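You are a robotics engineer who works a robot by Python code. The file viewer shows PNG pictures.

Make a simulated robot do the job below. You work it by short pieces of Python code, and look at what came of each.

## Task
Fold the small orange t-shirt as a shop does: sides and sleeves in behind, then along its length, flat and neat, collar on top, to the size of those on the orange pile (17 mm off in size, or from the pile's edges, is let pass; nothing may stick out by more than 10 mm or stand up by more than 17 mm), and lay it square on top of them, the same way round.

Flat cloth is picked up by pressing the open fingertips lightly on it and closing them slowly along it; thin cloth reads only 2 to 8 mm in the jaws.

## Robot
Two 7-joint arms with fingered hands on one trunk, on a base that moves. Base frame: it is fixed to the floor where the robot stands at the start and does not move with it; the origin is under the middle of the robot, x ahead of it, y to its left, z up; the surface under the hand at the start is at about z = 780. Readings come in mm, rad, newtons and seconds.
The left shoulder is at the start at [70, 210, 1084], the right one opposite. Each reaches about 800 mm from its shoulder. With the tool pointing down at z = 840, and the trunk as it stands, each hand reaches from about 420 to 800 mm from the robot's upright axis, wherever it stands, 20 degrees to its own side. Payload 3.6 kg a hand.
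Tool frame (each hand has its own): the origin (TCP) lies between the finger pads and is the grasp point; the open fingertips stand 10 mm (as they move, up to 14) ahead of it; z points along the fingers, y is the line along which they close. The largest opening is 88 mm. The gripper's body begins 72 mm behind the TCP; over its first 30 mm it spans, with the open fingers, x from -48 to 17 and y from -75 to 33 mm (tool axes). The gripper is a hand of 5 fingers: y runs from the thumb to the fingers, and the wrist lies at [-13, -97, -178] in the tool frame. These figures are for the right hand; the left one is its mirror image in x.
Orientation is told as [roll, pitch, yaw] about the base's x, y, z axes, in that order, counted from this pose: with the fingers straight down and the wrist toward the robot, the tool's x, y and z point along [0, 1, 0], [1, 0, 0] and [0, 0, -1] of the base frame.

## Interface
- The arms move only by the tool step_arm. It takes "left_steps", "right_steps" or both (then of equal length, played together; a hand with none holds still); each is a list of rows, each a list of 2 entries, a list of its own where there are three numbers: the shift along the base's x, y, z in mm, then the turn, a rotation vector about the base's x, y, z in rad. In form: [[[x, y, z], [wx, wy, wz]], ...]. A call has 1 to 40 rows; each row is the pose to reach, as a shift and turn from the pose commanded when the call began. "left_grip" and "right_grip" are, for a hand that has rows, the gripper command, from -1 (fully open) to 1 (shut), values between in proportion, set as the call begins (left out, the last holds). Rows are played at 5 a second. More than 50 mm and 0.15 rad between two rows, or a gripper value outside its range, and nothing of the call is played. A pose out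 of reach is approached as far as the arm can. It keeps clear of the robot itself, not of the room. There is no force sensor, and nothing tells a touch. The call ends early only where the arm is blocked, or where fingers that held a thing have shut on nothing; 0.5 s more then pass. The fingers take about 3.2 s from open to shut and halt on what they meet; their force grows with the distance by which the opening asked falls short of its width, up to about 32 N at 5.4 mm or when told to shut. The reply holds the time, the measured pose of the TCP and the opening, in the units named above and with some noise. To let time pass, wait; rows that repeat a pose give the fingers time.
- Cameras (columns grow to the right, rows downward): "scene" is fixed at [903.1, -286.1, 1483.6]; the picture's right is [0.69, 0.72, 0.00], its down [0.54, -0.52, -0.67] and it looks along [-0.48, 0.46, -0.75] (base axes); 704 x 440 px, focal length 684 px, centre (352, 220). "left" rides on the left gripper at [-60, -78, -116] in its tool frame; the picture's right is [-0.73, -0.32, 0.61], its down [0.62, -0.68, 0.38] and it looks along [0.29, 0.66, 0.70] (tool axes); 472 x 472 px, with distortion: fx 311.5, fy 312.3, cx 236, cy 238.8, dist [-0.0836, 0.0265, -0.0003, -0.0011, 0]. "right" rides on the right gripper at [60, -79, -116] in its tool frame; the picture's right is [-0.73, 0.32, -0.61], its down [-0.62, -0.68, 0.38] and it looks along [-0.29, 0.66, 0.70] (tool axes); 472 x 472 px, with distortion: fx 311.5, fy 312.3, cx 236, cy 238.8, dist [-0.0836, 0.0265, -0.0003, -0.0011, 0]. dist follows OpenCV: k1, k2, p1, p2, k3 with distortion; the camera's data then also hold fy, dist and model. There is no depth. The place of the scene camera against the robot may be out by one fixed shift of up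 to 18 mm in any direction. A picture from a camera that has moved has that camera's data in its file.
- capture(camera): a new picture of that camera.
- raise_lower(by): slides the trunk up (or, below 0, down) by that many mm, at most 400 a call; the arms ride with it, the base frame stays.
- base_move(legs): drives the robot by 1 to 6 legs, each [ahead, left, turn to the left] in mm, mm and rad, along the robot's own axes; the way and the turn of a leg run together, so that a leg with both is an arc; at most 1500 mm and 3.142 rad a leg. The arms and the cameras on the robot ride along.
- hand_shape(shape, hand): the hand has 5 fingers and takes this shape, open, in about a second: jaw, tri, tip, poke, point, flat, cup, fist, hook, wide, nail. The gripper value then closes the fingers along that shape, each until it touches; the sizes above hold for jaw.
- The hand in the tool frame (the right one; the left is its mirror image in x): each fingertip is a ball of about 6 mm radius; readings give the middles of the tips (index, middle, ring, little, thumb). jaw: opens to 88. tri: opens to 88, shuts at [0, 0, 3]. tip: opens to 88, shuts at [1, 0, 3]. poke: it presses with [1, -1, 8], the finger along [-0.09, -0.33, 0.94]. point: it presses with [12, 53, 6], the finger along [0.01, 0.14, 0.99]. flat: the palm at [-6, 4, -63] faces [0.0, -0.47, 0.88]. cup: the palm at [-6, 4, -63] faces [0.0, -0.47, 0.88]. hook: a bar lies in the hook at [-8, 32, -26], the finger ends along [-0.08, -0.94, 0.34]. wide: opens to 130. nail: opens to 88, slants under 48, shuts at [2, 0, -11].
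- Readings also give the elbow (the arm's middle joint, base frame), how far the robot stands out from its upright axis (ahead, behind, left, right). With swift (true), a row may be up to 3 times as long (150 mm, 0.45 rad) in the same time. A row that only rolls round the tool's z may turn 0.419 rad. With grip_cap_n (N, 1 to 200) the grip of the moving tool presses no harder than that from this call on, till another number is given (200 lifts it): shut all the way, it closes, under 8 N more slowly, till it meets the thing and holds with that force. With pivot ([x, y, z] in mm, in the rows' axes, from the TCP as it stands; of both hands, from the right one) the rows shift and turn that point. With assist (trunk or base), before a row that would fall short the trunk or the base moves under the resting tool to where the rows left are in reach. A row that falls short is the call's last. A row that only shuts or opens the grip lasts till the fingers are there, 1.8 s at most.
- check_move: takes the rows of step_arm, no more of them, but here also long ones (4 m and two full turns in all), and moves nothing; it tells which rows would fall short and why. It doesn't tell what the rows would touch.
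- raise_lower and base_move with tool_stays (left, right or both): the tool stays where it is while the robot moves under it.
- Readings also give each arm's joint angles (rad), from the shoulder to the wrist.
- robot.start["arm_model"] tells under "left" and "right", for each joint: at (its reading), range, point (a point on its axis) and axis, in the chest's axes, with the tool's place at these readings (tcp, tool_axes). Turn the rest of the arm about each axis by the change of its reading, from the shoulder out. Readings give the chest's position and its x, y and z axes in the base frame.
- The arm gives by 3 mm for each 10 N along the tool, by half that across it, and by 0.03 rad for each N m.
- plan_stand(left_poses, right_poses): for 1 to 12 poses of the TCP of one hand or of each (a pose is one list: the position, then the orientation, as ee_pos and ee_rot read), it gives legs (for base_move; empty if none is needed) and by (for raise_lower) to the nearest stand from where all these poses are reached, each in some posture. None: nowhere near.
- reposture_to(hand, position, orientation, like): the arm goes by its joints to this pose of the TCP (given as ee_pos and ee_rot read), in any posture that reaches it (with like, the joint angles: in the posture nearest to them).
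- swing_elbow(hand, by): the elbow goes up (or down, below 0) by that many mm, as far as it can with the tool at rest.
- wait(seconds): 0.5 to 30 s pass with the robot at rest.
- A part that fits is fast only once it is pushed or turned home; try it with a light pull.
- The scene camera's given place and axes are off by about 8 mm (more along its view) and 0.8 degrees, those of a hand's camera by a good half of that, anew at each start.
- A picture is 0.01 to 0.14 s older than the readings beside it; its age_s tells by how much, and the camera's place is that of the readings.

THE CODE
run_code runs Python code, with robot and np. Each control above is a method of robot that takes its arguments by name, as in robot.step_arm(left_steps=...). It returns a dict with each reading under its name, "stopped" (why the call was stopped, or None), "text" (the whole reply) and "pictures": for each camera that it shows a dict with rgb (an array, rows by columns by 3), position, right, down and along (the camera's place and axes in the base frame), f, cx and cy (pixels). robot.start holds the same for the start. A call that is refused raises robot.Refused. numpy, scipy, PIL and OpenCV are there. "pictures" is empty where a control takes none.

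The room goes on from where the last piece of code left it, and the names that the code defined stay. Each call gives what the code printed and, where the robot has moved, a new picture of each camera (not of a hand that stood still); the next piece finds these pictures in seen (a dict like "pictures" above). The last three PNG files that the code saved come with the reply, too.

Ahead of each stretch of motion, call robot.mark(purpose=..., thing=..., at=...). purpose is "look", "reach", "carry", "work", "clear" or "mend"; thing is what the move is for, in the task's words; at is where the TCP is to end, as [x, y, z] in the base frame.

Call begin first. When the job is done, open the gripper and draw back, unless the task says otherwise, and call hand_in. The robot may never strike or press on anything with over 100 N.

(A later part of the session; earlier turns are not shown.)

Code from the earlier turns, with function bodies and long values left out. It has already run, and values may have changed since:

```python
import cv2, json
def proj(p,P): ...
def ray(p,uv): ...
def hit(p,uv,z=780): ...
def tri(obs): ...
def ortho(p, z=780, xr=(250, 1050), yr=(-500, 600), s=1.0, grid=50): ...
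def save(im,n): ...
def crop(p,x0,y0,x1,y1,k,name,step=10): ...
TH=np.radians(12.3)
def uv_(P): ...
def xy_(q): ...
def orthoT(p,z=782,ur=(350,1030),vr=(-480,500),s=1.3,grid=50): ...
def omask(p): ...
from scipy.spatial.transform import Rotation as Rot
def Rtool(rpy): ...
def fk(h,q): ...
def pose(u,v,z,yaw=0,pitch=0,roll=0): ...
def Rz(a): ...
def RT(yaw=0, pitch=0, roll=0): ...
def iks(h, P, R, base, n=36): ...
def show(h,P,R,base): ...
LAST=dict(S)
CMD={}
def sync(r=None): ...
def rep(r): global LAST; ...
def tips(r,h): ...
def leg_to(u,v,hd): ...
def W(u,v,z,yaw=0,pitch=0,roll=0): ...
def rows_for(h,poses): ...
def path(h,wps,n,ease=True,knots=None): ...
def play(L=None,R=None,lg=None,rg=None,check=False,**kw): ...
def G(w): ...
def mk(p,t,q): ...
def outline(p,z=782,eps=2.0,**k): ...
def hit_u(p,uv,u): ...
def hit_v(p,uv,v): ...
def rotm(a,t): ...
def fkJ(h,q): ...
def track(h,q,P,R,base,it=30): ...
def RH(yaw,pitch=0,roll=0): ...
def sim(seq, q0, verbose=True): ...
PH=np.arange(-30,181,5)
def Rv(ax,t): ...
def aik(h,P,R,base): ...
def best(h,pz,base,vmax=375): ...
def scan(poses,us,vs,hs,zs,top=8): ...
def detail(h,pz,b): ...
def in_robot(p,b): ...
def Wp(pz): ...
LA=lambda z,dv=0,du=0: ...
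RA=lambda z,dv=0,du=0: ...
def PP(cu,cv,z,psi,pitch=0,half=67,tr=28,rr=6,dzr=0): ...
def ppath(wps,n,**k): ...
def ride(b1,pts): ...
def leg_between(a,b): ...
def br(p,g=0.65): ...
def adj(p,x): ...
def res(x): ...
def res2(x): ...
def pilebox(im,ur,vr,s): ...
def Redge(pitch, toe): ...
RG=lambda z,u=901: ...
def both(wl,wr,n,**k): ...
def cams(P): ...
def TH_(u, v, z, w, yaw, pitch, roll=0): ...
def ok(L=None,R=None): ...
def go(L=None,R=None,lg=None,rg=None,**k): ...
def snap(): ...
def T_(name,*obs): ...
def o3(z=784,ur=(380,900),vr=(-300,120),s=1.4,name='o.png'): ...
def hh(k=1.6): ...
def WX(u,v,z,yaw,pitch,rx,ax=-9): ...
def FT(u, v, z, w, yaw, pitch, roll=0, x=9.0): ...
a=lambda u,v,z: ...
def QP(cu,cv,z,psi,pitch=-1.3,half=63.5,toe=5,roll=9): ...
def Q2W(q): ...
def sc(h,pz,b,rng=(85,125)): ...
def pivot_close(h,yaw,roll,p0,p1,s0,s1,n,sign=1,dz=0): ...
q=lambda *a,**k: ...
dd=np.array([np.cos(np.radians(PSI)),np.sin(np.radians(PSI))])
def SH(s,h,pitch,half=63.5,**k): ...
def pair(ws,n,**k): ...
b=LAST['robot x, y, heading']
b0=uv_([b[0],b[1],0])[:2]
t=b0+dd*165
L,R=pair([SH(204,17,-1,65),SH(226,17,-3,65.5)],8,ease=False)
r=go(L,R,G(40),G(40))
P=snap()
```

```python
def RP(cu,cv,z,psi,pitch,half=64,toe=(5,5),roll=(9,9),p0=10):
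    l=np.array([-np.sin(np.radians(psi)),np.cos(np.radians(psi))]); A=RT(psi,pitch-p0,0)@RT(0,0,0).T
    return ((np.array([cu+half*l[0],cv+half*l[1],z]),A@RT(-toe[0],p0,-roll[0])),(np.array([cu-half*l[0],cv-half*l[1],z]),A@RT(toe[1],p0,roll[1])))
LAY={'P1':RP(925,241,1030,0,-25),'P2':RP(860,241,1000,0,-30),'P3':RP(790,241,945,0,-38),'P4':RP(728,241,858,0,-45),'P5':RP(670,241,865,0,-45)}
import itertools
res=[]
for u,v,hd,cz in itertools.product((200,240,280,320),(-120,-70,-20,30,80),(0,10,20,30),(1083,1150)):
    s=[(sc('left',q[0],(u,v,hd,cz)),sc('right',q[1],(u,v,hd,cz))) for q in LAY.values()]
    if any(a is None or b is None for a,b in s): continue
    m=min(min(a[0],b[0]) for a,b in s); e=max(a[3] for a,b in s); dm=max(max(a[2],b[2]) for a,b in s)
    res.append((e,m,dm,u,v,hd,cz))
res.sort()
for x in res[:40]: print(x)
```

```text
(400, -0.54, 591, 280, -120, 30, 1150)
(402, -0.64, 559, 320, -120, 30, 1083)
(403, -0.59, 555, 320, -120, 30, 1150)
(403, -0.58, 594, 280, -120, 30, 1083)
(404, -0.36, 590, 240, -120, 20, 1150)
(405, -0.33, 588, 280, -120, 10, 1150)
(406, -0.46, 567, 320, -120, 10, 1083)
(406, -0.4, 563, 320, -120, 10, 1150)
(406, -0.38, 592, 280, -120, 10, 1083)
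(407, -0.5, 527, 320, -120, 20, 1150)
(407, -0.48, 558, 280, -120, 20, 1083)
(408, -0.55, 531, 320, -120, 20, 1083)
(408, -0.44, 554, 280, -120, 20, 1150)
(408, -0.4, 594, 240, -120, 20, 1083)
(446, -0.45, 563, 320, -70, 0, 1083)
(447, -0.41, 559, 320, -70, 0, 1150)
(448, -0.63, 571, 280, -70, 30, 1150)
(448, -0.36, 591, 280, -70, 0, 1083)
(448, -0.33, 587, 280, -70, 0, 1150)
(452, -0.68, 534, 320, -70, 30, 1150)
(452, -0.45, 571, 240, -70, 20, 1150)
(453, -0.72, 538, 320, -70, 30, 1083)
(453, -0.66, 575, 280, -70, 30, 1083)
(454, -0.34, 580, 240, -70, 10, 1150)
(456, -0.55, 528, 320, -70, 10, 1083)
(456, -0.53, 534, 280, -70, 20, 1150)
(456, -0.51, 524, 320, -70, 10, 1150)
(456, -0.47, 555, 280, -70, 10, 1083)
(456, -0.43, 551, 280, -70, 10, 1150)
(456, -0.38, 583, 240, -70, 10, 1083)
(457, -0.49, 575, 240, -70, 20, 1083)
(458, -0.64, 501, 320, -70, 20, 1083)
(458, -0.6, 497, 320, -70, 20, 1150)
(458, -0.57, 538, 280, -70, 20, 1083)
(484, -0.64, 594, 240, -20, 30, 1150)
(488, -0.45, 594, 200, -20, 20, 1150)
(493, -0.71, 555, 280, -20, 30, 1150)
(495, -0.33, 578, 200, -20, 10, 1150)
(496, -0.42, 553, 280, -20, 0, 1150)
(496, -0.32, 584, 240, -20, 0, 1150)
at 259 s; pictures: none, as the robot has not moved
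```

```python
def sc2(h,pz,b):
    o=aik(h,pz[0],pz[1],b)
    if o is None: return 'OUT'
    m=np.maximum(o[1],o[3]); ok_=PH[m>0.05]
    i=m.argmax()
    return 'm%.2f@%d ok%s d%d E%s'%(m[i],PH[i],(int(ok_[0]),int(ok_[-1])) if len(ok_) else None,o[5],o[4][i].round(0).astype(int).tolist())
for b in [(320,-122,30,1083),(280,-120,15,1083),(280,-120,15,1150)]:
    print(b)
    for nm,a_ in [('P1',(925,1030,-25)),('P1',(915,1030,-5)),('P2',(860,1000,-10)),('P3',(790,945,-15)),('P4',(728,858,-45)),('P4',(728,858,-30)),('P4',(728,858,-15)),('P4',(728,858,0))]:
        q_=RP(a_[0],241,a_[1],0,a_[2]); print('  ',nm,a_,'L',sc2('left',q_[0],b),'| R',sc2('right',q_[1],b))
```

```text
(320, -122, 30, 1083)
   P1 (925, 1030, -25) L m0.81@95 ok(-30, 140) d560 E[476, 322, 1126] | R m0.27@140 ok(115, 155) d495 E[710, -139, 1246]
   P1 (915, 1030, -5) L OUT | R m0.34@135 ok(110, 150) d527 E[716, -144, 1241]
   P2 (860, 1000, -10) L m0.68@105 ok(40, 140) d535 E[445, 339, 1155] | R m0.31@140 ok(120, 155) d480 E[703, -141, 1257]
   P3 (790, 945, -15) L m0.81@95 ok(35, 130) d459 E[365, 387, 1103] | R m0.24@145 ok(130, 165) d436 E[681, -108, 1255]
   P4 (728, 858, -45) L m0.66@30 ok(-15, 125) d405 E[280, 254, 820] | R m0.08@-5 ok(-5, -5) d438 E[484, -135, 806]
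   P4 (728, 858, -30) L m0.65@50 ok(0, 120) d403 E[279, 328, 883] | R m-0.01@-10 okNone d426 E[477, -111, 820]
   P4 (728, 858, -15) L m0.72@80 ok(25, 125) d417 E[303, 390, 1004] | R m0.16@145 ok(140, 155) d423 E[668, -59, 1212]
   P4 (728, 858, 0) L m0.71@100 ok(50, 130) d446 E[351, 392, 1091] | R m0.30@140 ok(120, 165) d431 E[695, -89, 1215]
(280, -120, 15, 1083)
   P1 (925, 1030, -25) L m0.84@95 ok(-5, 130) d541 E[475, 344, 1128] | R m0.18@95 ok(45, 145) d574 E[655, -138, 1124]
   P1 (915, 1030, -5) L m0.47@115 ok(40, 135) d584 E[523, 283, 1170] | R OUT
   P2 (860, 1000, -10) L m0.66@100 ok(45, 125) d517 E[445, 359, 1147] | R m0.21@115 ok(95, 150) d557 E[651, -148, 1168]
   P3 (790, 945, -15) L m0.78@95 ok(35, 115) d441 E[366, 399, 1104] | R m0.18@125 ok(115, 150) d505 E[646, -147, 1179]
   P4 (728, 858, -45) L m0.59@25 ok(-15, 115) d390 E[291, 238, 808] | R m0.05@15 ok(15, 15) d488 E[497, -148, 837]
   P4 (728, 858, -30) L m0.58@50 ok(5, 110) d386 E[280, 331, 879] | R m-0.03@10 okNone d480 E[497, -131, 849]
   P4 (728, 858, -15) L m0.64@75 ok(30, 110) d400 E[304, 392, 984] | R m0.10@125 ok(120, 130) d484 E[640, -122, 1142]
   P4 (728, 858, 0) L m0.66@100 ok(55, 115) d428 E[353, 402, 1093] | R m0.18@120 ok(105, 140) d498 E[653, -140, 1140]
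(280, -120, 15, 1150)
   P1 (925, 1030, -25) L m0.92@90 ok(-30, 130) d537 E[474, 348, 1149] | R m0.20@90 ok(35, 145) d570 E[661, -142, 1149]
   P1 (915, 1030, -5) L m0.57@110 ok(25, 135) d575 E[519, 301, 1203] | R OUT
   P2 (860, 1000, -10) L m0.73@100 ok(30, 130) d512 E[447, 365, 1180] | R m0.22@110 ok(85, 145) d552 E[661, -149, 1193]
   P3 (790, 945, -15) L m0.85@95 ok(25, 120) d445 E[370, 398, 1136] | R m0.17@120 ok(110, 140) d509 E[656, -141, 1198]
   P4 (728, 858, -45) L m0.74@30 ok(-25, 125) d423 E[274, 234, 873] | R m0.08@15 ok(10, 20) d515 E[489, -157, 896]
   P4 (728, 858, -30) L m0.69@45 ok(-10, 120) d412 E[276, 298, 914] | R m0.04@10 okNone d501 E[489, -146, 902]
   P4 (728, 858, -15) L m0.72@75 ok(15, 120) d419 E[302, 380, 1020] | R m0.08@120 ok(115, 120) d499 E[642, -115, 1153]
   P4 (728, 858, 0) L m0.80@100 ok(40, 120) d441 E[361, 399, 1123] | R m0.18@110 ok(95, 130) d509 E[659, -139, 1142]
at 259 s; pictures: none, as the robot has not moved
```

```python
rx=lambda a: Rot.from_euler('x',a,degrees=True).as_matrix(); ry=lambda a: Rot.from_euler('y',a,degrees=True).as_matrix(); rz=lambda a: Rot.from_euler('z',a,degrees=True).as_matrix()
R00=RT(0,0,0); print(np.abs(RT(20,10,5)-rz(20)@ry(10)@rx(5)@R00).max())
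def FP(cu,cv,z,psi,phi,pitch,half=64,al=(-15,-15),roll=(-9,9),off=0):
    l=np.array([-np.sin(np.radians(psi)),np.cos(np.radians(psi))]); out=[]
    for s,a_,ro in zip((1,-1),al,roll):
        Rm=rz(psi)@ry(-phi)@rz(a_)@ry(phi+pitch)@rx(ro)@R00
        e1=rz(psi)@ry(-phi)@np.array([1.,0,0])
        out.append((np.array([cu+s*half*l[0],cv+s*half*l[1],z])+s*off*e1,Rm))
    return out
for al in [(-15,-15),(-10,-10),(-15,-5)]:
  print('alpha',al)
  q_=FP(0,0,0,0,90,0,al=al); c=[p+Rm@np.array([s*60,-78,-116]) for (p,Rm),s in zip(q_,(-1,1))]; print(' cam hang',np.linalg.norm(c[0]-c[1]).round(),end=' ')
  for ph in (0,180):
    q_=FP(0,0,0,0,ph,0,al=al); c=[p+Rm@np.array([s*60,-78,-116]) for (p,Rm),s in zip(q_,(-1,1))]; print(ph,np.linalg.norm(c[0]-c[1]).round(),end=' ')
  print()
  for b in [(175,-40,-8,1083),(190,-10,-15,1083)]:
    print(b)
    for nm,a_ in [('open',(826,-133,794,-17,0,8)),('shut',(803,-125,794,-17,0,16)),('hang',(750,-109,1035,-17,90,0))]:
        q_=FP(*a_,al=al); print('  ',nm,'L',sc2('left',q_[0],b),'| R',sc2('right',q_[1],b))
  for b in [(320,-122,30,1083),(300,-120,18,1083)]:
    print(b)
    for nm,a_ in [('P1',(915,241,1030,0,90,-15)),('P2',(860,241,1000,0,110,-15)),('P3',(790,241,945,0,140,-12)),('P4',(728,241,858,0,180,-10)),('P5',(670,241,865,0,180,-5))]:
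        q_=FP(*a_,al=al); print('  ',nm,'L',sc2('left',q_[0],b),'| R',sc2('right',q_[1],b))
```

```text
2.220446049250313e-16
alpha (-15, -15)
 cam hang 53.0 0 53.0 180 53.0 
(175, -40, -8, 1083)
   open L m0.64@105 ok(10, 140) d566 E[578, 169, 1055] | R m0.46@115 ok(65, 140) d527 E[506, -351, 1089]
   shut L m0.53@110 ok(45, 140) d566 E[579, 163, 1068] | R m0.44@115 ok(75, 140) d524 E[504, -357, 1095]
   hang L m0.39@125 ok(100, 150) d461 E[519, 219, 1257] | R m0.53@115 ok(80, 145) d417 E[418, -436, 1229]
(190, -10, -15, 1083)
   open L m0.67@105 ok(35, 140) d535 E[616, 207, 1064] | R m0.49@115 ok(60, 145) d535 E[492, -332, 1086]
   shut L m0.57@110 ok(55, 140) d535 E[617, 199, 1080] | R m0.46@115 ok(70, 145) d533 E[490, -337, 1091]
   hang L m0.34@125 ok(105, 145) d436 E[552, 236, 1264] | R m0.57@115 ok(80, 145) d427 E[399, -418, 1227]
(320, -122, 30, 1083)
   P1 L m0.71@105 ok(10, 140) d554 E[484, 304, 1162] | R m0.36@130 ok(100, 150) d478 E[734, -177, 1237]
   P2 L m0.70@105 ok(35, 140) d494 E[432, 347, 1160] | R m0.33@135 ok(105, 155) d437 E[724, -174, 1251]
   P3 L m0.63@105 ok(50, 130) d431 E[380, 377, 1145] | R m0.34@135 ok(110, 160) d404 E[722, -155, 1241]
   P4 L m0.61@90 ok(35, 125) d395 E[318, 396, 1046] | R m0.28@140 ok(120, 165) d405 E[698, -91, 1213]
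   P5 L m0.46@85 ok(50, 120) d359 E[271, 398, 1034] | R m0.25@140 ok(125, 160) d393 E[678, -79, 1227]
(300, -120, 18, 1083)
   P1 L m0.66@100 ok(30, 135) d528 E[486, 335, 1157] | R m0.38@120 ok(75, 160) d534 E[692, -177, 1189]
   P2 L m0.65@100 ok(45, 125) d468 E[436, 369, 1149] | R m0.39@125 ok(85, 160) d492 E[690, -189, 1204]
   P3 L m0.60@100 ok(55, 120) d405 E[383, 394, 1129] | R m0.36@130 ok(95, 165) d456 E[683, -177, 1209]
   P4 L m0.51@80 ok(40, 115) d370 E[317, 398, 1005] | R m0.24@125 ok(105, 150) d451 E[682, -140, 1158]
   P5 L m0.36@80 ok(55, 105) d335 E[272, 399, 1012] | R m0.19@125 ok(115, 145) d435 E[669, -127, 1173]
alpha (-10, -10)
 cam hang 49.0 0 49.0 180 49.0 
(175, -40, -8, 1083)
   open L m0.65@105 ok(10, 140) d561 E[578, 172, 1057] | R m0.50@115 ok(60, 140) d526 E[505, -356, 1090]
   shut L m0.54@110 ok(45, 140) d562 E[579, 166, 1070] | R m0.47@115 ok(70, 140) d524 E[503, -359, 1095]
   hang L m0.42@125 ok(95, 145) d460 E[516, 229, 1257] | R m0.49@120 ok(90, 145) d424 E[419, -418, 1246]
(190, -10, -15, 1083)
   open L m0.66@105 ok(35, 140) d531 E[616, 208, 1065] | R m0.51@115 ok(50, 140) d535 E[490, -336, 1086]
   shut L m0.57@110 ok(55, 140) d531 E[617, 201, 1081] | R m0.49@115 ok(65, 145) d534 E[489, -339, 1091]
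   hang L m0.37@125 ok(100, 140) d433 E[548, 246, 1265] | R m0.53@120 ok(85, 150) d433 E[402, -400, 1244]
(320, -122, 30, 1083)
   P1 L m0.71@105 ok(10, 140) d559 E[485, 305, 1160] | R m0.33@135 ok(105, 155) d488 E[722, -163, 1247]
   P2 L m0.72@100 ok(35, 140) d501 E[430, 352, 1145] | R m0.31@135 ok(115, 155) d449 E[720, -163, 1249]
   P3 L m0.71@100 ok(45, 130) d439 E[374, 382, 1126] | R m0.31@140 ok(120, 160) d415 E[704, -137, 1252]
   P4 L m0.65@90 ok(35, 125) d403 E[316, 397, 1046] | R m0.25@140 ok(125, 160) d412 E[693, -84, 1210]
   P5 L m0.49@85 ok(50, 120) d366 E[270, 398, 1034] | R m0.23@140 ok(130, 155) d400 E[673, -73, 1225]
(300, -120, 18, 1083)
   P1 L m0.68@100 ok(30, 135) d533 E[485, 336, 1156] | R m0.33@120 ok(80, 160) d544 E[686, -165, 1187]
   P2 L m0.69@100 ok(40, 125) d475 E[433, 371, 1148] | R m0.34@130 ok(95, 165) d503 E[677, -172, 1214]
   P3 L m0.63@95 ok(50, 120) d414 E[377, 398, 1110] | R m0.32@130 ok(105, 160) d467 E[677, -164, 1207]
   P4 L m0.54@80 ok(40, 115) d378 E[315, 399, 1006] | R m0.19@125 ok(115, 145) d458 E[677, -131, 1156]
   P5 L m0.39@80 ok(50, 105) d342 E[270, 399, 1012] | R m0.15@125 ok(120, 140) d442 E[664, -120, 1171]
alpha (-15, -5)
 cam hang 32.0 0 62.0 180 38.0 
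(175, -40, -8, 1083)
   open L m0.64@105 ok(10, 140) d566 E[578, 169, 1055] | R m0.50@110 ok(55, 140) d525 E[501, -365, 1078]
   shut L m0.53@110 ok(45, 140) d566 E[579, 163, 1068] | R m0.51@115 ok(70, 140) d525 E[503, -361, 1094]
   hang L m0.39@125 ok(100, 150) d461 E[519, 219, 1257] | R m0.43@125 ok(95, 150) d431 E[420, -399, 1262]
(190, -10, -15, 1083)
   open L m0.67@105 ok(35, 140) d535 E[616, 207, 1064] | R m0.54@110 ok(45, 140) d535 E[487, -345, 1075]
   shut L m0.57@110 ok(55, 140) d535 E[617, 199, 1080] | R m0.52@115 ok(65, 140) d535 E[488, -341, 1091]
   hang L m0.34@125 ok(105, 145) d436 E[552, 236, 1264] | R m0.47@125 ok(90, 150) d440 E[404, -381, 1259]
(320, -122, 30, 1083)
   P1 L m0.71@105 ok(10, 140) d554 E[484, 304, 1162] | R m0.32@135 ok(110, 155) d498 E[719, -152, 1244]
   P2 L m0.70@105 ok(35, 140) d494 E[432, 347, 1160] | R m0.30@140 ok(120, 160) d461 E[705, -146, 1258]
   P3 L m0.63@105 ok(50, 130) d431 E[380, 377, 1145] | R m0.27@145 ok(125, 165) d429 E[686, -119, 1260]
   P4 L m0.61@90 ok(35, 125) d395 E[318, 396, 1046] | R m0.21@145 ok(130, 160) d420 E[674, -70, 1219]
   P5 L m0.46@85 ok(50, 120) d359 E[271, 398, 1034] | R m0.20@140 ok(130, 155) d408 E[668, -66, 1222]
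(300, -120, 18, 1083)
   P1 L m0.66@100 ok(30, 135) d528 E[486, 335, 1157] | R m0.28@120 ok(90, 160) d554 E[680, -152, 1185]
   P2 L m0.65@100 ok(45, 125) d468 E[436, 369, 1149] | R m0.29@130 ok(105, 165) d515 E[672, -158, 1210]
   P3 L m0.60@100 ok(55, 120) d405 E[383, 394, 1129] | R m0.24@135 ok(115, 160) d479 E[661, -146, 1216]
   P4 L m0.51@80 ok(40, 115) d370 E[317, 398, 1005] | R m0.15@130 ok(120, 140) d465 E[663, -116, 1167]
   P5 L m0.36@80 ok(55, 105) d335 E[272, 399, 1012] | R m0.10@130 ok(125, 135) d449 E[649, -107, 1182]
at 259 s; pictures: none, as the robot has not moved
```

```python
def F_(cu,cv,z,psi,phi,pitch,**k): return [Q2W(x) for x in FP(cu,cv,z,psi,phi,pitch,**{'al':(-8,-8),'roll':(-11,11),**k})]
L,R=pair([SH(228,38,-3,65.5),F_(815,-129,862,-17,0,0),F_(752,-110,868,-17,0,4)],12)
mk('reach','small orange t-shirt',[826,-133,794]); r=go(L,R,G(50),G(50))
P=snap(); cs,cl,cr=cams(P)
hh(); o3(797,(560,900),(-260,40),2.0)
```

```text
t 262.9 stopped None
left uvz [770.  -48.8 868.6] rpy [-11.2   3.9 -24.9] open 50.3 elbow [ 508.  235. 1105.] q [1.672, 0.485, -1.869, 1.265, 1.58, -0.766, 0.611]
right uvz [ 732.5 -170.9  869. ] rpy [ 10.9   3.8 -25.2] open 49.3 elbow [ 430. -374. 1123.] q [1.733, 0.335, -1.934, 1.417, 1.168, -1.049, 1.632]
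base [109.7 -37.4] -8.52 chest z 1084.9 out [720.0, 270.0, 400.0, 360.0]
  err left [-0.7 -0.1  0.6] tips [[-5.2, 29.6, 4.2], [8.7, 31.5, 3.3], [23.3, 30.6, 0.1], [36.2, 33.0, -9.1], [0.3, -32.3, 2.7]]
  err right [-0.8  0.3  1. ] tips [[5.6, 31.7, 3.1], [-8.8, 30.8, 4.2], [-23.1, 31.2, 0.9], [-35.8, 34.2, -10.1], [0.1, -30.8, 3.0]]
at 263 s; pictures: scene, right, left, h.png, o.png
```

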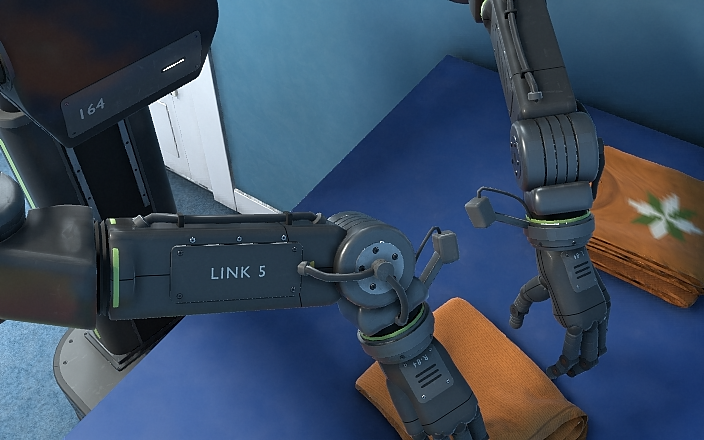

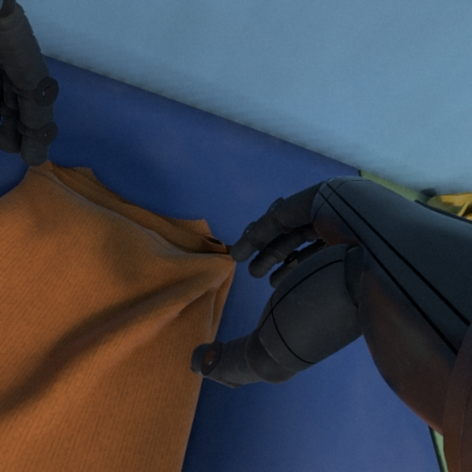

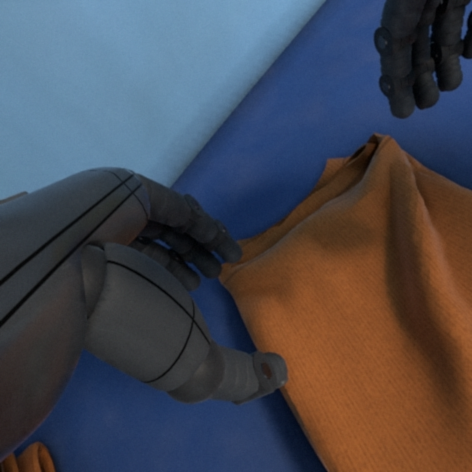

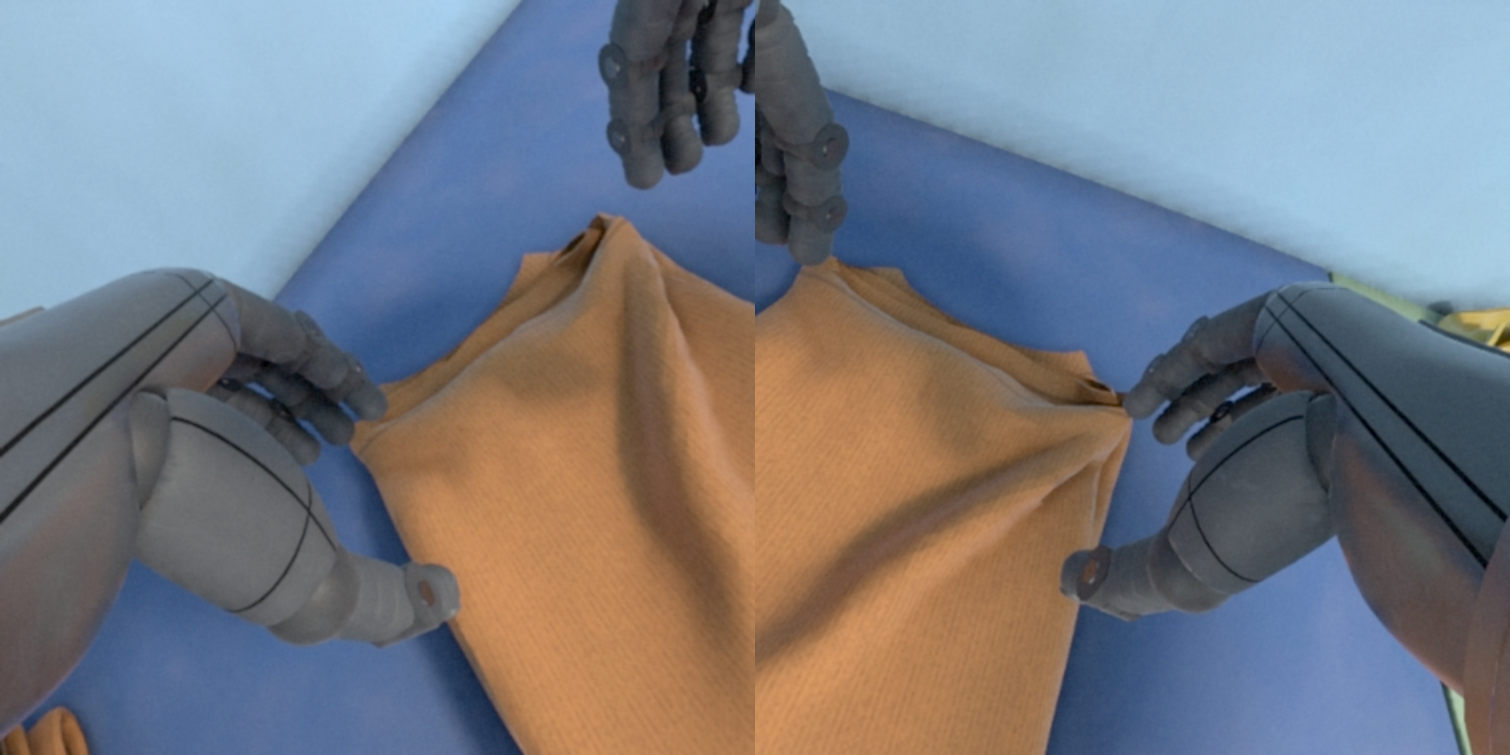

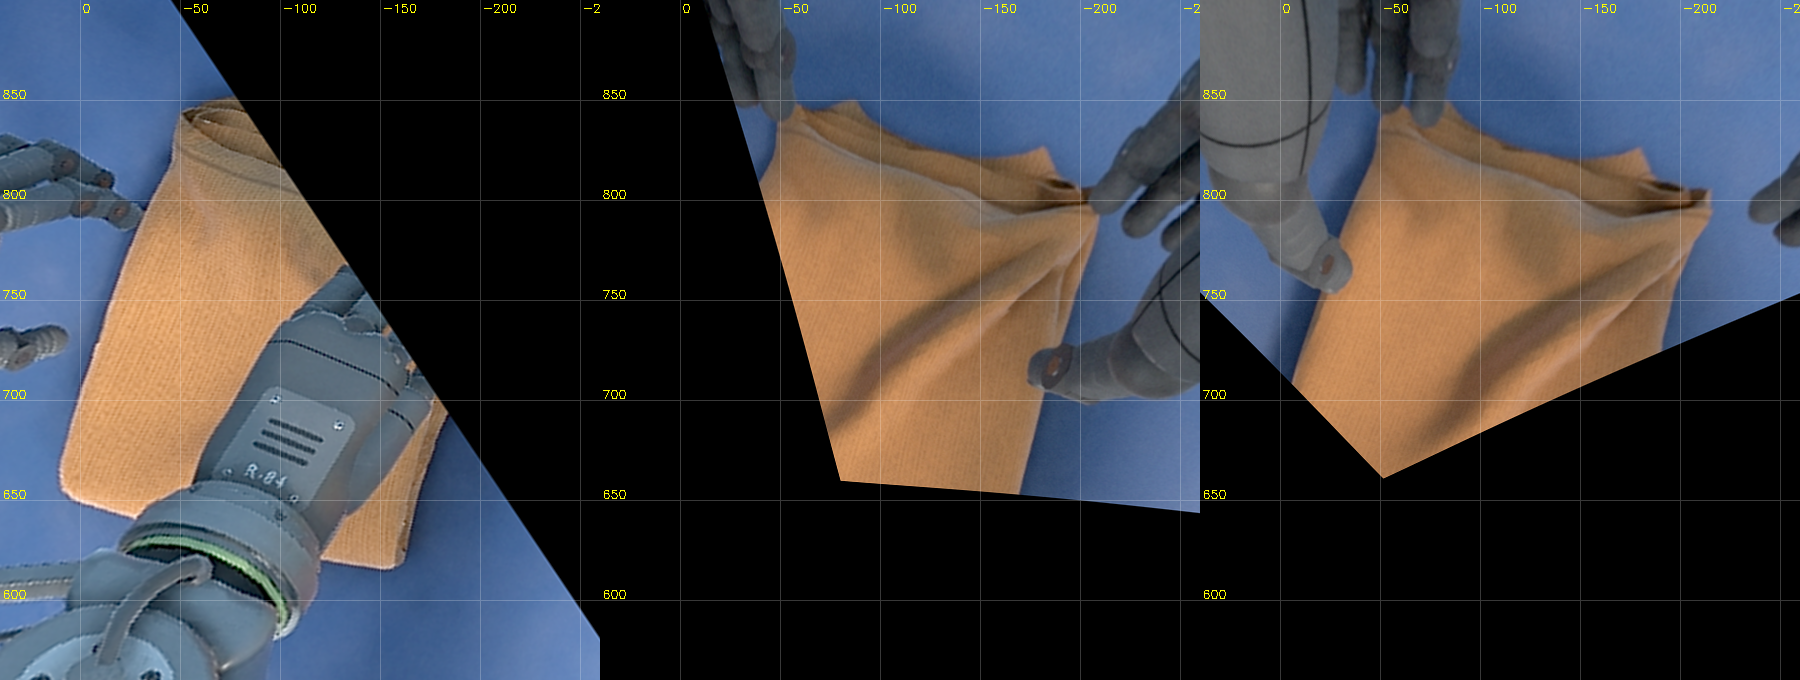

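```python
from scipy import ndimage as ni
def hmap(cs_,ur,vr,zs,s=1.0,win=9,sig=(0.8,4)):
    best=None; S=[]
    for z in zs:
        ims=[]
        for c in cs_:
            im=orthoT(c,z,ur,vr,s,0).astype(np.float32); g=im.sum(2)
            m=(im[...,0]>1.25*im[...,2])&(g>40)
            f=ni.gaussian_filter(g,sig[0])-ni.gaussian_filter(g,sig[1]); f=f/np.sqrt(ni.gaussian_filter(f*f,win/2)+1.0)
            ims.append((f*m,m))
        num=0;den=0
        for i in range(len(ims)):
            for j in range(i):
                num=num+ni.gaussian_filter(ims[i][0]*ims[j][0],win); den=den+ni.gaussian_filter((ims[i][1]&ims[j][1]).astype(np.float32),win)
        S.append(num/(den+0.15))
    S=np.array(S); return np.array(zs)[S.argmax(0)],S.max(0)
def showh(H,C,ur,vr,s,z0,z1,thr=0.25,k=2.5,name='hm.png'):
    im=cv2.applyColorMap(np.clip((H-z0)/(z1-z0)*255,0,255).astype(np.uint8),cv2.COLORMAP_JET)[...,::-1].copy(); im[C<thr]=0
    im=cv2.resize(im,None,fx=k,fy=k,interpolation=cv2.INTER_NEAREST)
    for u in range(int(ur[0])+10,int(ur[1]),20):
        for v in range(int(vr[0])+10,int(vr[1]),20):
            r_,c_=int((ur[1]-u)*s),int((vr[1]-v)*s)
            if r_<H.shape[0] and c_<H.shape[1] and C[r_,c_]>thr: cv2.putText(im,'%d'%H[r_,c_],(int(c_*k)-12,int(r_*k)+4),0,0.4,(255,255,255),1)
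    for u in range(int(ur[0]//50+1)*50,int(ur[1]),50): cv2.putText(im,str(u),(2,int((ur[1]-u)*s*k)),0,0.45,(255,255,0),1)
    for v in range(int(vr[0]//50+1)*50,int(vr[1]),50): cv2.putText(im,str(v),(int((vr[1]-v)*s*k),12),0,0.45,(255,255,0),1)
    save(im,name)
ur,vr=(600,880),(-240,30)
H,C=hmap([cl,cr],ur,vr,np.arange(782,835,1.0),1.5,9)
showh(H,C,ur,vr,1.5,785,830,k=2.2)
T_('rcorner',(cl,(380,134)),(cr,(234,246))); T_('rtip',(cl,(328,158)),(cr,(206,220))); T_('ltip',(cs,(588,440)),(cr,(91,168)))
```

```text
rcorner [ 787.9 -193.9  824.4] [[-2.2, -2.2], [-1.0, 2.7]]
rtip [ 833.4 -187.3  786. ] [[-0.1, -0.1], [-0.0, 0.1]]
ltip [852.  -84.1 800.6] [[-4.7, 2.9], [-4.9, -6.3]]
at 263 s; pictures: hm.png
```

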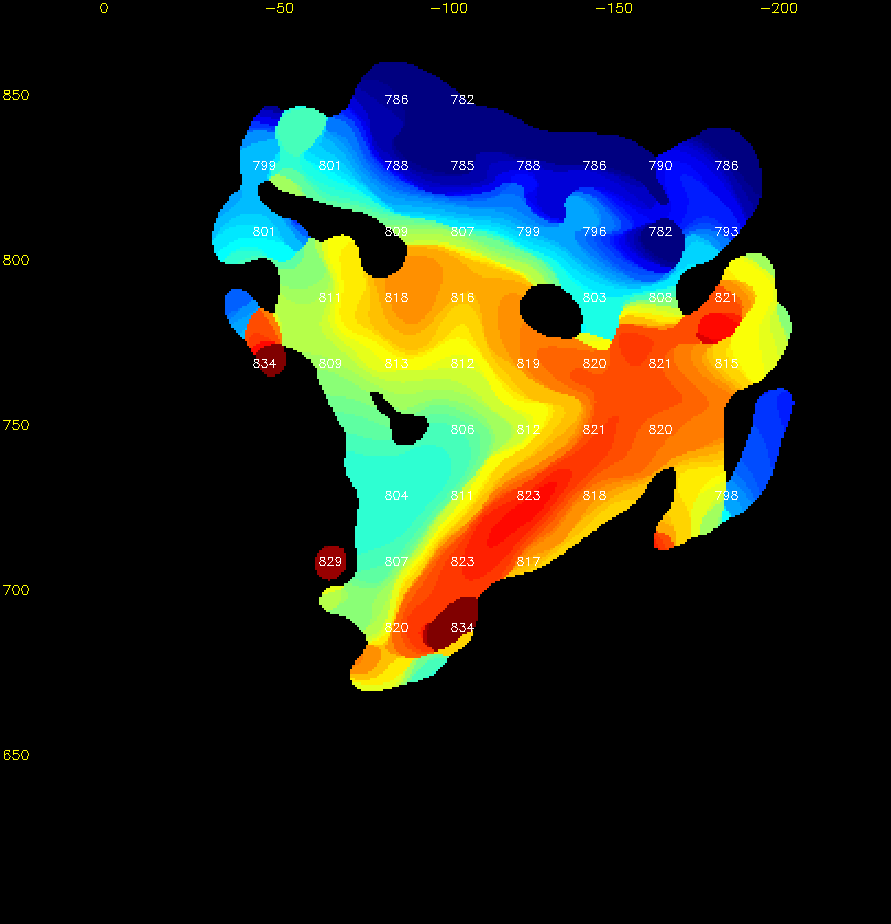

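```python
b=LAST['robot x, y, heading']; b0=uv_([b[0],b[1],0])[:2]; t=b0+dd*70
r=robot.base_move(legs=[leg_to(t[0],t[1],np.degrees(b[2]-TH))]); rep(r); sync()
def TP(h,u,v,z,s,pitch):  # pose by the thumb tip, half spread s
    Rm=RT(-24,pitch,-11 if h=='left' else 11); return (xy_(np.array([u,v,z])-Rm@np.array([0,-s,3.0])),Rz(TH)@Rm)
wl=[TP('left',816,-54,842,28.5,4.7),TP('left',818,-58,820,28.5,4.7),TP('left',820,-61,803,28.5,4.7),TP('left',821,-62,791.5,28.5,4.7)]
wr=[TP('right',776,-171,842,28.5,4.7),TP('right',777,-173,820,28.5,4.7),TP('right',783,-185,803,28.5,4.7),TP('right',785,-187,791.5,28.5,4.7)]
kn=np.array([0,.33,.55,.8,1])
L=path('left',wl,14,knots=kn); R=path('right',wr,14,knots=kn)
r=go(L,R,G(44),G(44))
P=snap(); cs,cl,cr=cams(P); print(tips(r,'left').round(1)); print(tips(r,'right').round(1))
hh(); o3(795,(560,900),(-260,40),2.0)
```

```text
t 264.4 stopped None
left uvz [836.9 -69.2 867.5] rpy [-11.2   4.  -24.9] open 50.3 elbow [ 574.  215. 1105.] q [1.672, 0.485, -1.869, 1.264, 1.58, -0.766, 0.609]
right uvz [ 799.  -190.6  867.8] rpy [ 10.9   3.9 -25.2] open 49.3 elbow [ 495. -395. 1123.] q [1.733, 0.335, -1.934, 1.419, 1.168, -1.049, 1.634]
base [172.4 -55.9] -8.58 chest z 1084.8 out [720.0, 270.0, 400.0, 360.0]
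t 267.7 stopped None
left uvz [846.6 -73.  794.8] rpy [-11.    4.4 -23.8] open 44.2 elbow [ 578.  191. 1060.] q [1.517, 0.407, -1.864, 1.105, 1.536, -0.679, 0.572]
right uvz [ 809.7 -199.2  795.2] rpy [ 11.    4.5 -24. ] open 44.5 elbow [ 503. -384. 1080.] q [1.595, 0.293, -1.983, 1.278, 1.103, -0.913, 1.609]
base [172.6 -56. ] -8.52 chest z 1084.3 out [730.0, 270.0, 380.0, 350.0]
  err left [-0.8  0.1  2.7] tips [[-4.0, 27.9, 3.9], [8.9, 27.8, 2.5], [23.3, 29.0, -0.7], [36.3, 29.9, -9.7], [-0.3, -29.6, 2.4]]
  err right [-1.3  0.   3.1] tips [[4.7, 28.7, 3.0], [-8.9, 28.4, 2.3], [-23.2, 28.2, 1.8], [-35.6, 30.5, -9.2], [0.2, -29.4, 2.9]]
[[869.9 -88.4 789.6]
 [875.  -76.5 788.5]
 [882.1 -63.5 788.8]
 [889.2 -50.8 795.1]
 [819.1 -61.7 794.8]]
[[ 837.8 -206.   790.9]
 [ 831.9 -218.1  789. ]
 [ 825.8 -230.9  786.8]
 [ 822.7 -245.1  795. ]
 [ 783.  -186.5  794.7]]
at 268 s; pictures: scene, right, left, h.png, o.png
```

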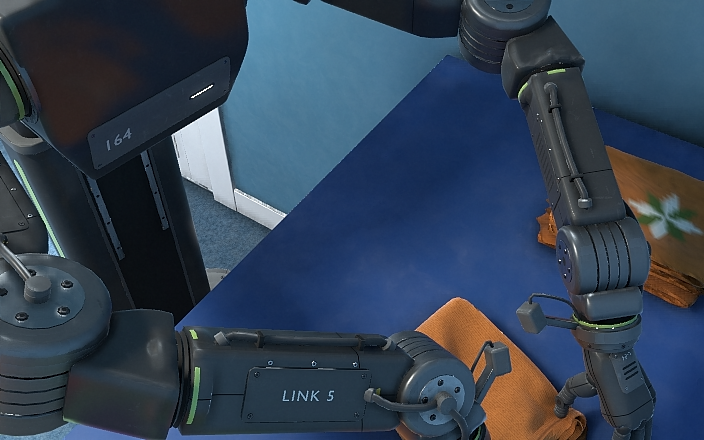

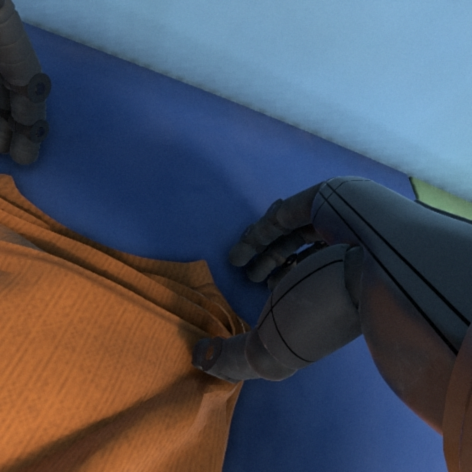

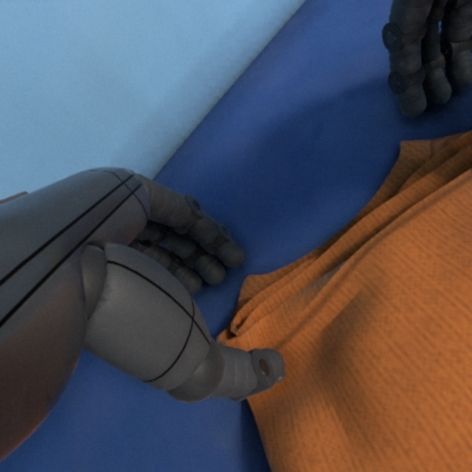

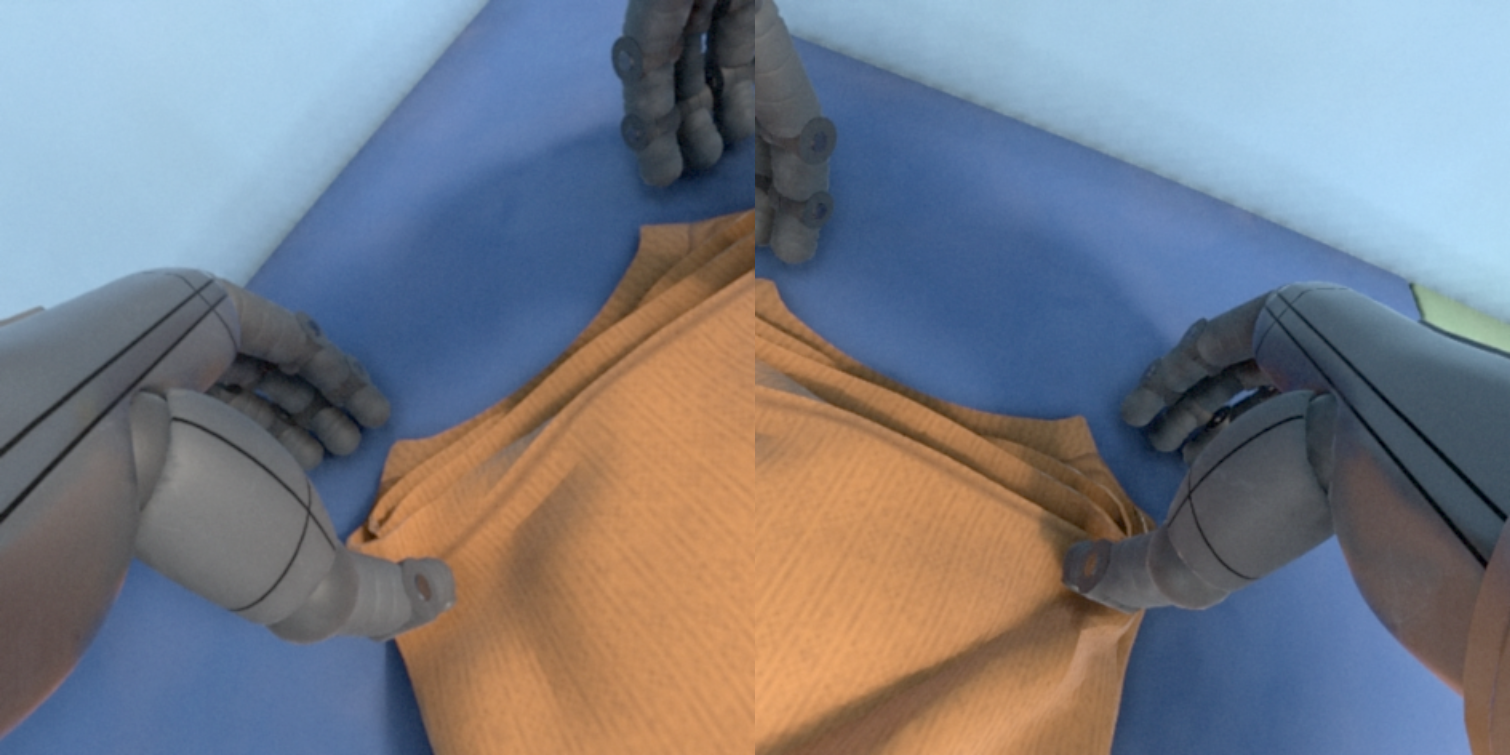

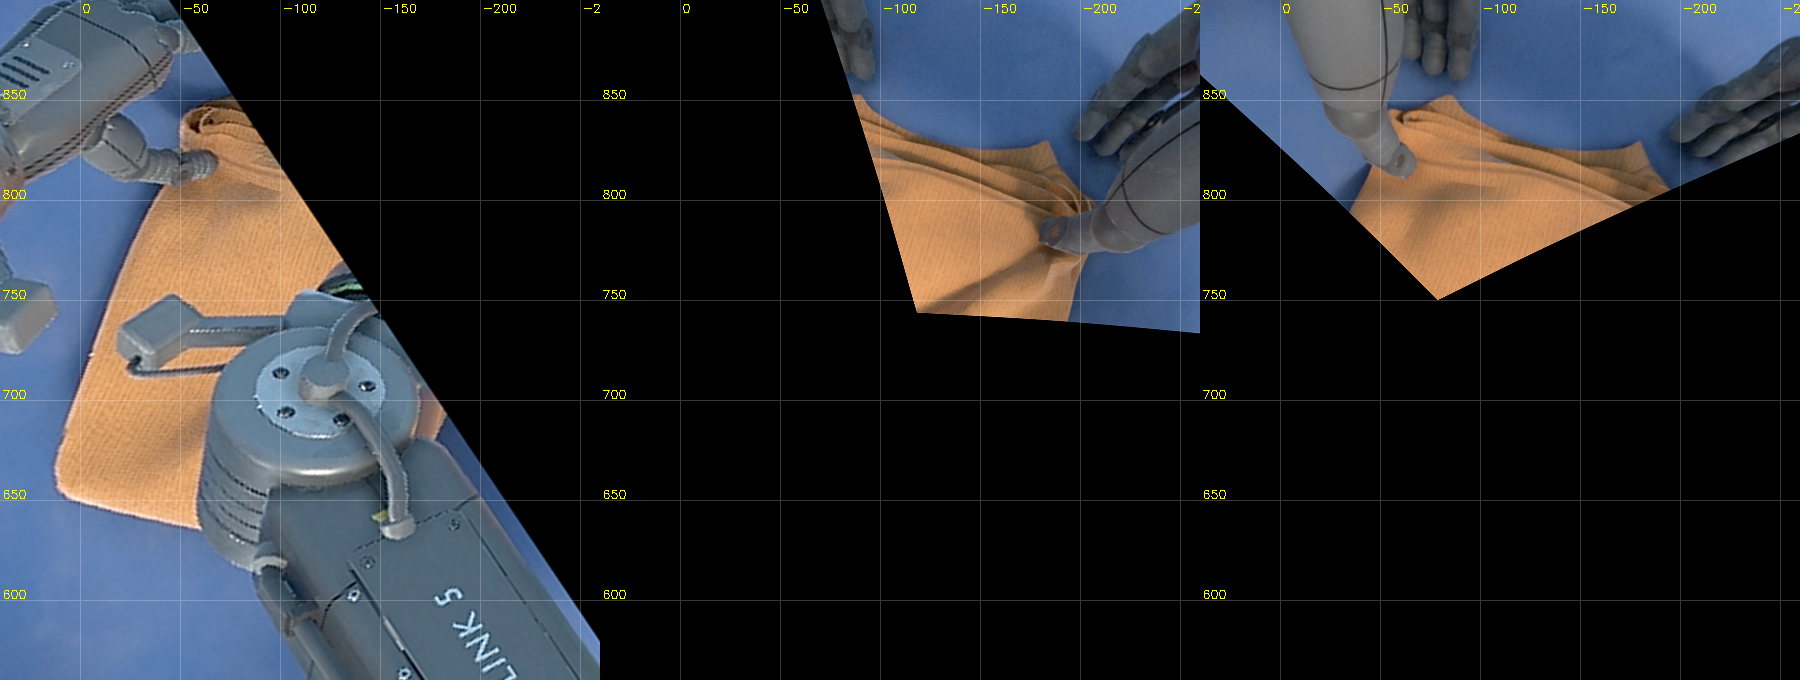

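```python
def scoop(h,u,v,n=12):
    out=[]
    for i in range(n):
        s=max(6.5,28.5-2.75*(i+1)); pit=min(18,np.degrees(np.arcsin(7.3/(2*s))))
        out.append(TP(h,u,v,792.0,s,pit))
    return out
L=scoop('left',821,-62); R=scoop('right',785,-187)
mk('reach','small orange t-shirt',uv_(L[-1][0])); r=go(L,R,1,1)
P=snap(); cs,cl,cr=cams(P); print(tips(r,'left').round(1)); print(tips(r,'right').round(1))
hh(); crop(br(cs),500,330,660,440,6,'a.png')
```

```text
t 270.6 stopped None
left uvz [826.  -63.9 795.2] rpy [-11.2  17.8 -24. ] open 0.0 elbow [ 581.  168. 1062.] q [1.518, 0.332, -1.84, 0.953, 1.74, -0.934, 0.41]
right uvz [ 790.2 -190.   795.4] rpy [ 11.1  17.9 -24.1] open 0.0 elbow [ 504. -379. 1072.] q [1.559, 0.283, -1.885, 1.169, 1.4, -1.002, 1.356]
base [172.5 -55.9] -8.52 chest z 1084.9 out [710.0, 270.0, 360.0, 340.0]
  err left [-1.7  0.4  2.4] tips [[-5.1, 3.2, 3.5], [9.1, 3.6, 3.6], [24.0, -2.4, 0.2], [35.5, 1.1, -10.5], [-0.1, -10.8, 2.9]]
  err right [-1.1  0.4  2.6] tips [[5.4, 2.8, 3.4], [-9.3, 2.8, 3.0], [-23.1, -1.9, -0.2], [-35.0, 0.8, -9.7], [-0.2, -4.3, 1.7]]
[[825.8 -70.1 791.9]
 [831.  -57.2 789.1]
 [832.2 -40.9 791.3]
 [842.9 -31.1 798.1]
 [815.6 -60.  795.8]]
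[[ 794.4 -185.4  792.4]
 [ 787.8 -198.3  790. ]
 [ 778.  -209.4  791.9]
 [ 776.8 -223.7  797.8]
 [ 786.  -188.   795.1]]
at 271 s; pictures: scene, right, left, h.png, a.png
```

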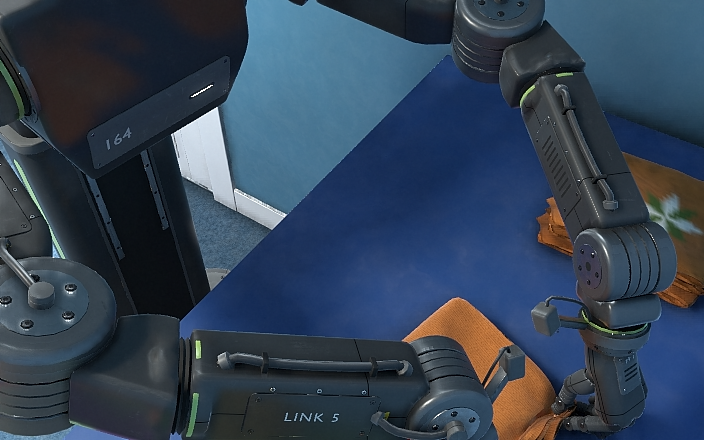

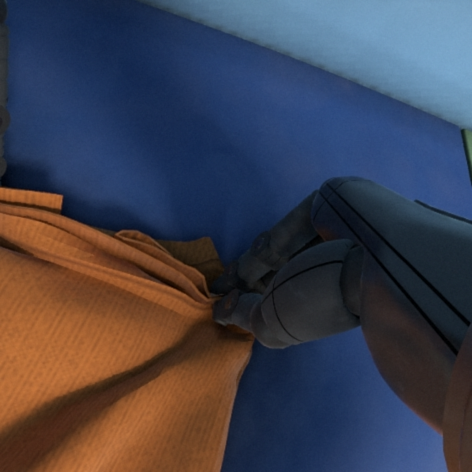

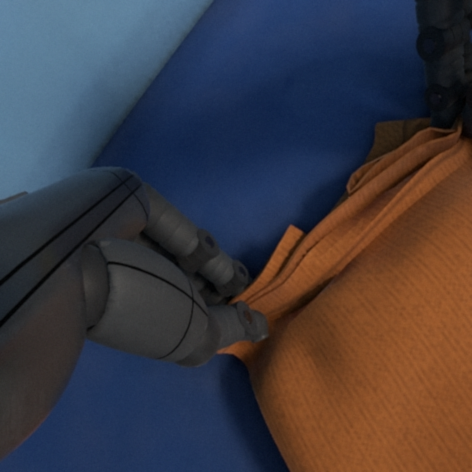

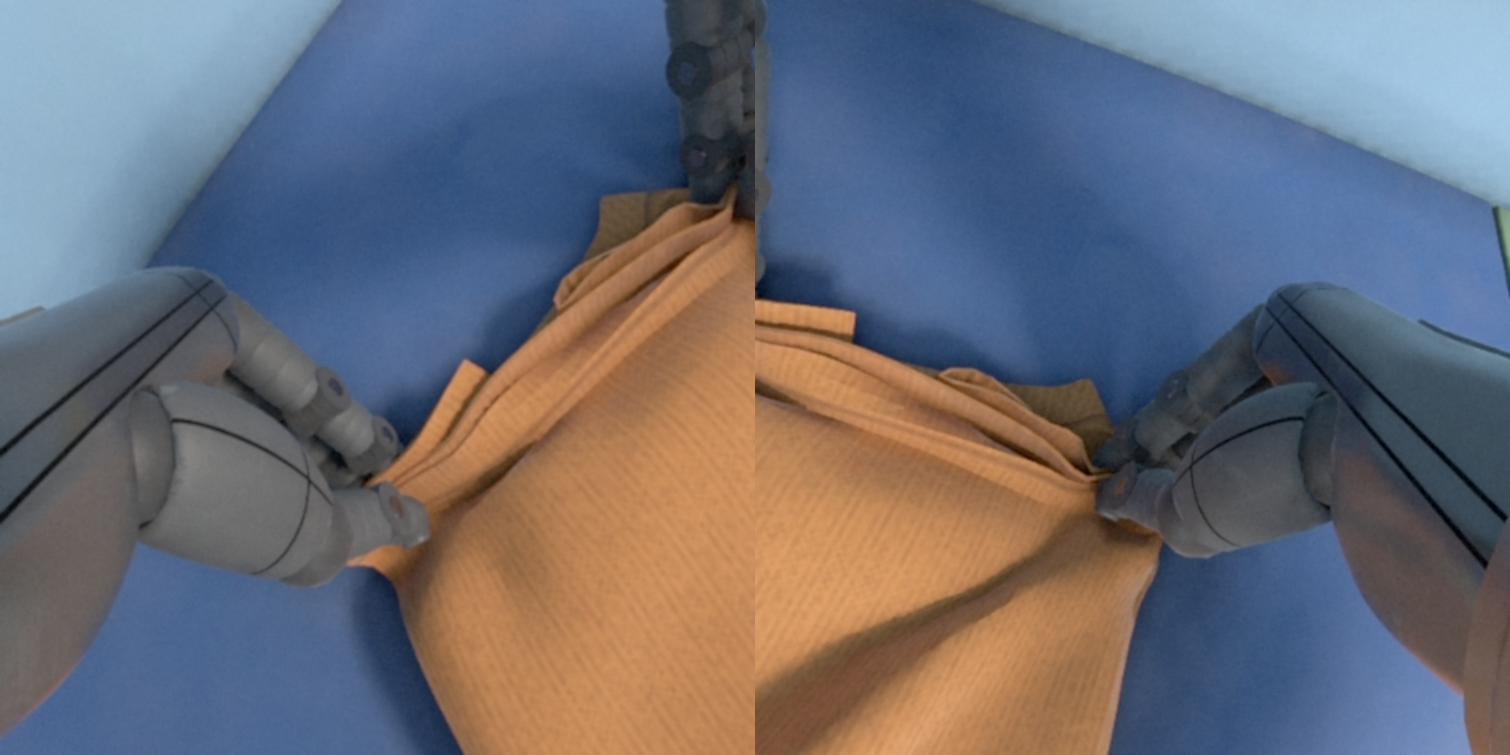

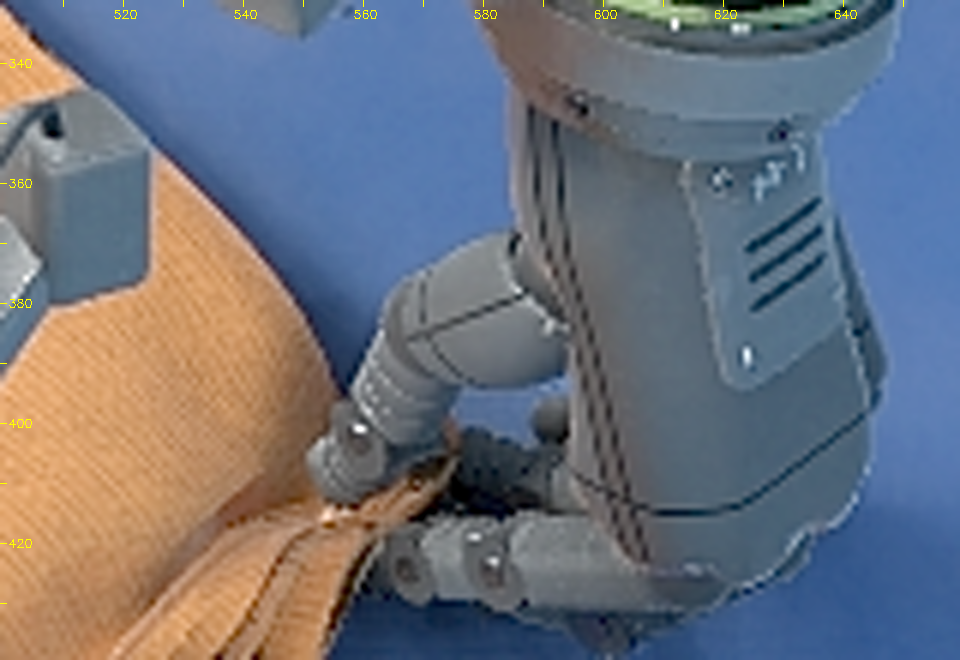

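```python
cL=uv_(CMD['left'][0]); cR=uv_(CMD['right'][0]); print(cL,cR,(cL+cR)/2,np.linalg.norm(cL-cR),np.degrees(np.arctan2(*(cL-cR)[:2])))
c0=(cL+cR)/2
L,R=pair([F_(c0[0]-2,c0[1]+0.6,830,-16,10,16,half=65)],5)
mk('carry','small orange t-shirt',[728,241,858]); r=go(L,R)
P=snap(); cs,cl,cr=cams(P); print(tips(r,'left').round(1)); print(tips(r,'right').round(1))
hh(); crop(br(cl),300,60,472,260,5,'a.png'); crop(br(cr),80,190,300,400,4.5,'b.png')
```

```text
[827.71158709 -64.36159175 792.79213832] [ 791.24593303 -190.4074679   792.79213832] [ 809.47876006 -127.38452982  792.79213832] 131.21473552749464 16.135400547651336
t 272.3 stopped None
left uvz [824.6 -63.7 831.2] rpy [ -9.5  16.1 -23.6] open 0.0 elbow [ 580.  183. 1086.] q [1.595, 0.379, -1.841, 1.072, 1.688, -0.956, 0.497]
right uvz [ 788.4 -189.3  831. ] rpy [ 12.3  15.9 -23.7] open 0.0 elbow [ 499. -392. 1095.] q [1.63, 0.328, -1.881, 1.272, 1.384, -1.021, 1.414]
base [172.6 -56. ] -8.52 chest z 1086.3 out [700.0, 270.0, 370.0, 360.0]
  err left [-0.8  0.6  1.2] tips [[-5.7, 2.8, 4.0], [9.9, 3.0, 3.6], [24.0, -2.4, 0.2], [35.5, 1.1, -10.5], [-1.1, -10.5, 3.2]]
  err right [-1.2 -0.   1. ] tips [[5.4, 2.8, 3.4], [-10.1, 3.1, 3.3], [-23.1, -1.9, -0.2], [-35.0, 0.8, -9.7], [0.3, -3.5, 2.2]]
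[[823.7 -70.2 827.5]
 [829.5 -55.9 825.4]
 [830.8 -40.7 827.9]
 [841.4 -31.  835.2]
 [813.9 -60.8 831.3]]
[[ 792.7 -184.6  828.1]
 [ 786.1 -198.3  825. ]
 [ 776.4 -208.7  827. ]
 [ 775.  -223.   832.7]
 [ 785.1 -187.   830. ]]
at 272 s; pictures: scene, right, left, h.png, a.png, b.png
```

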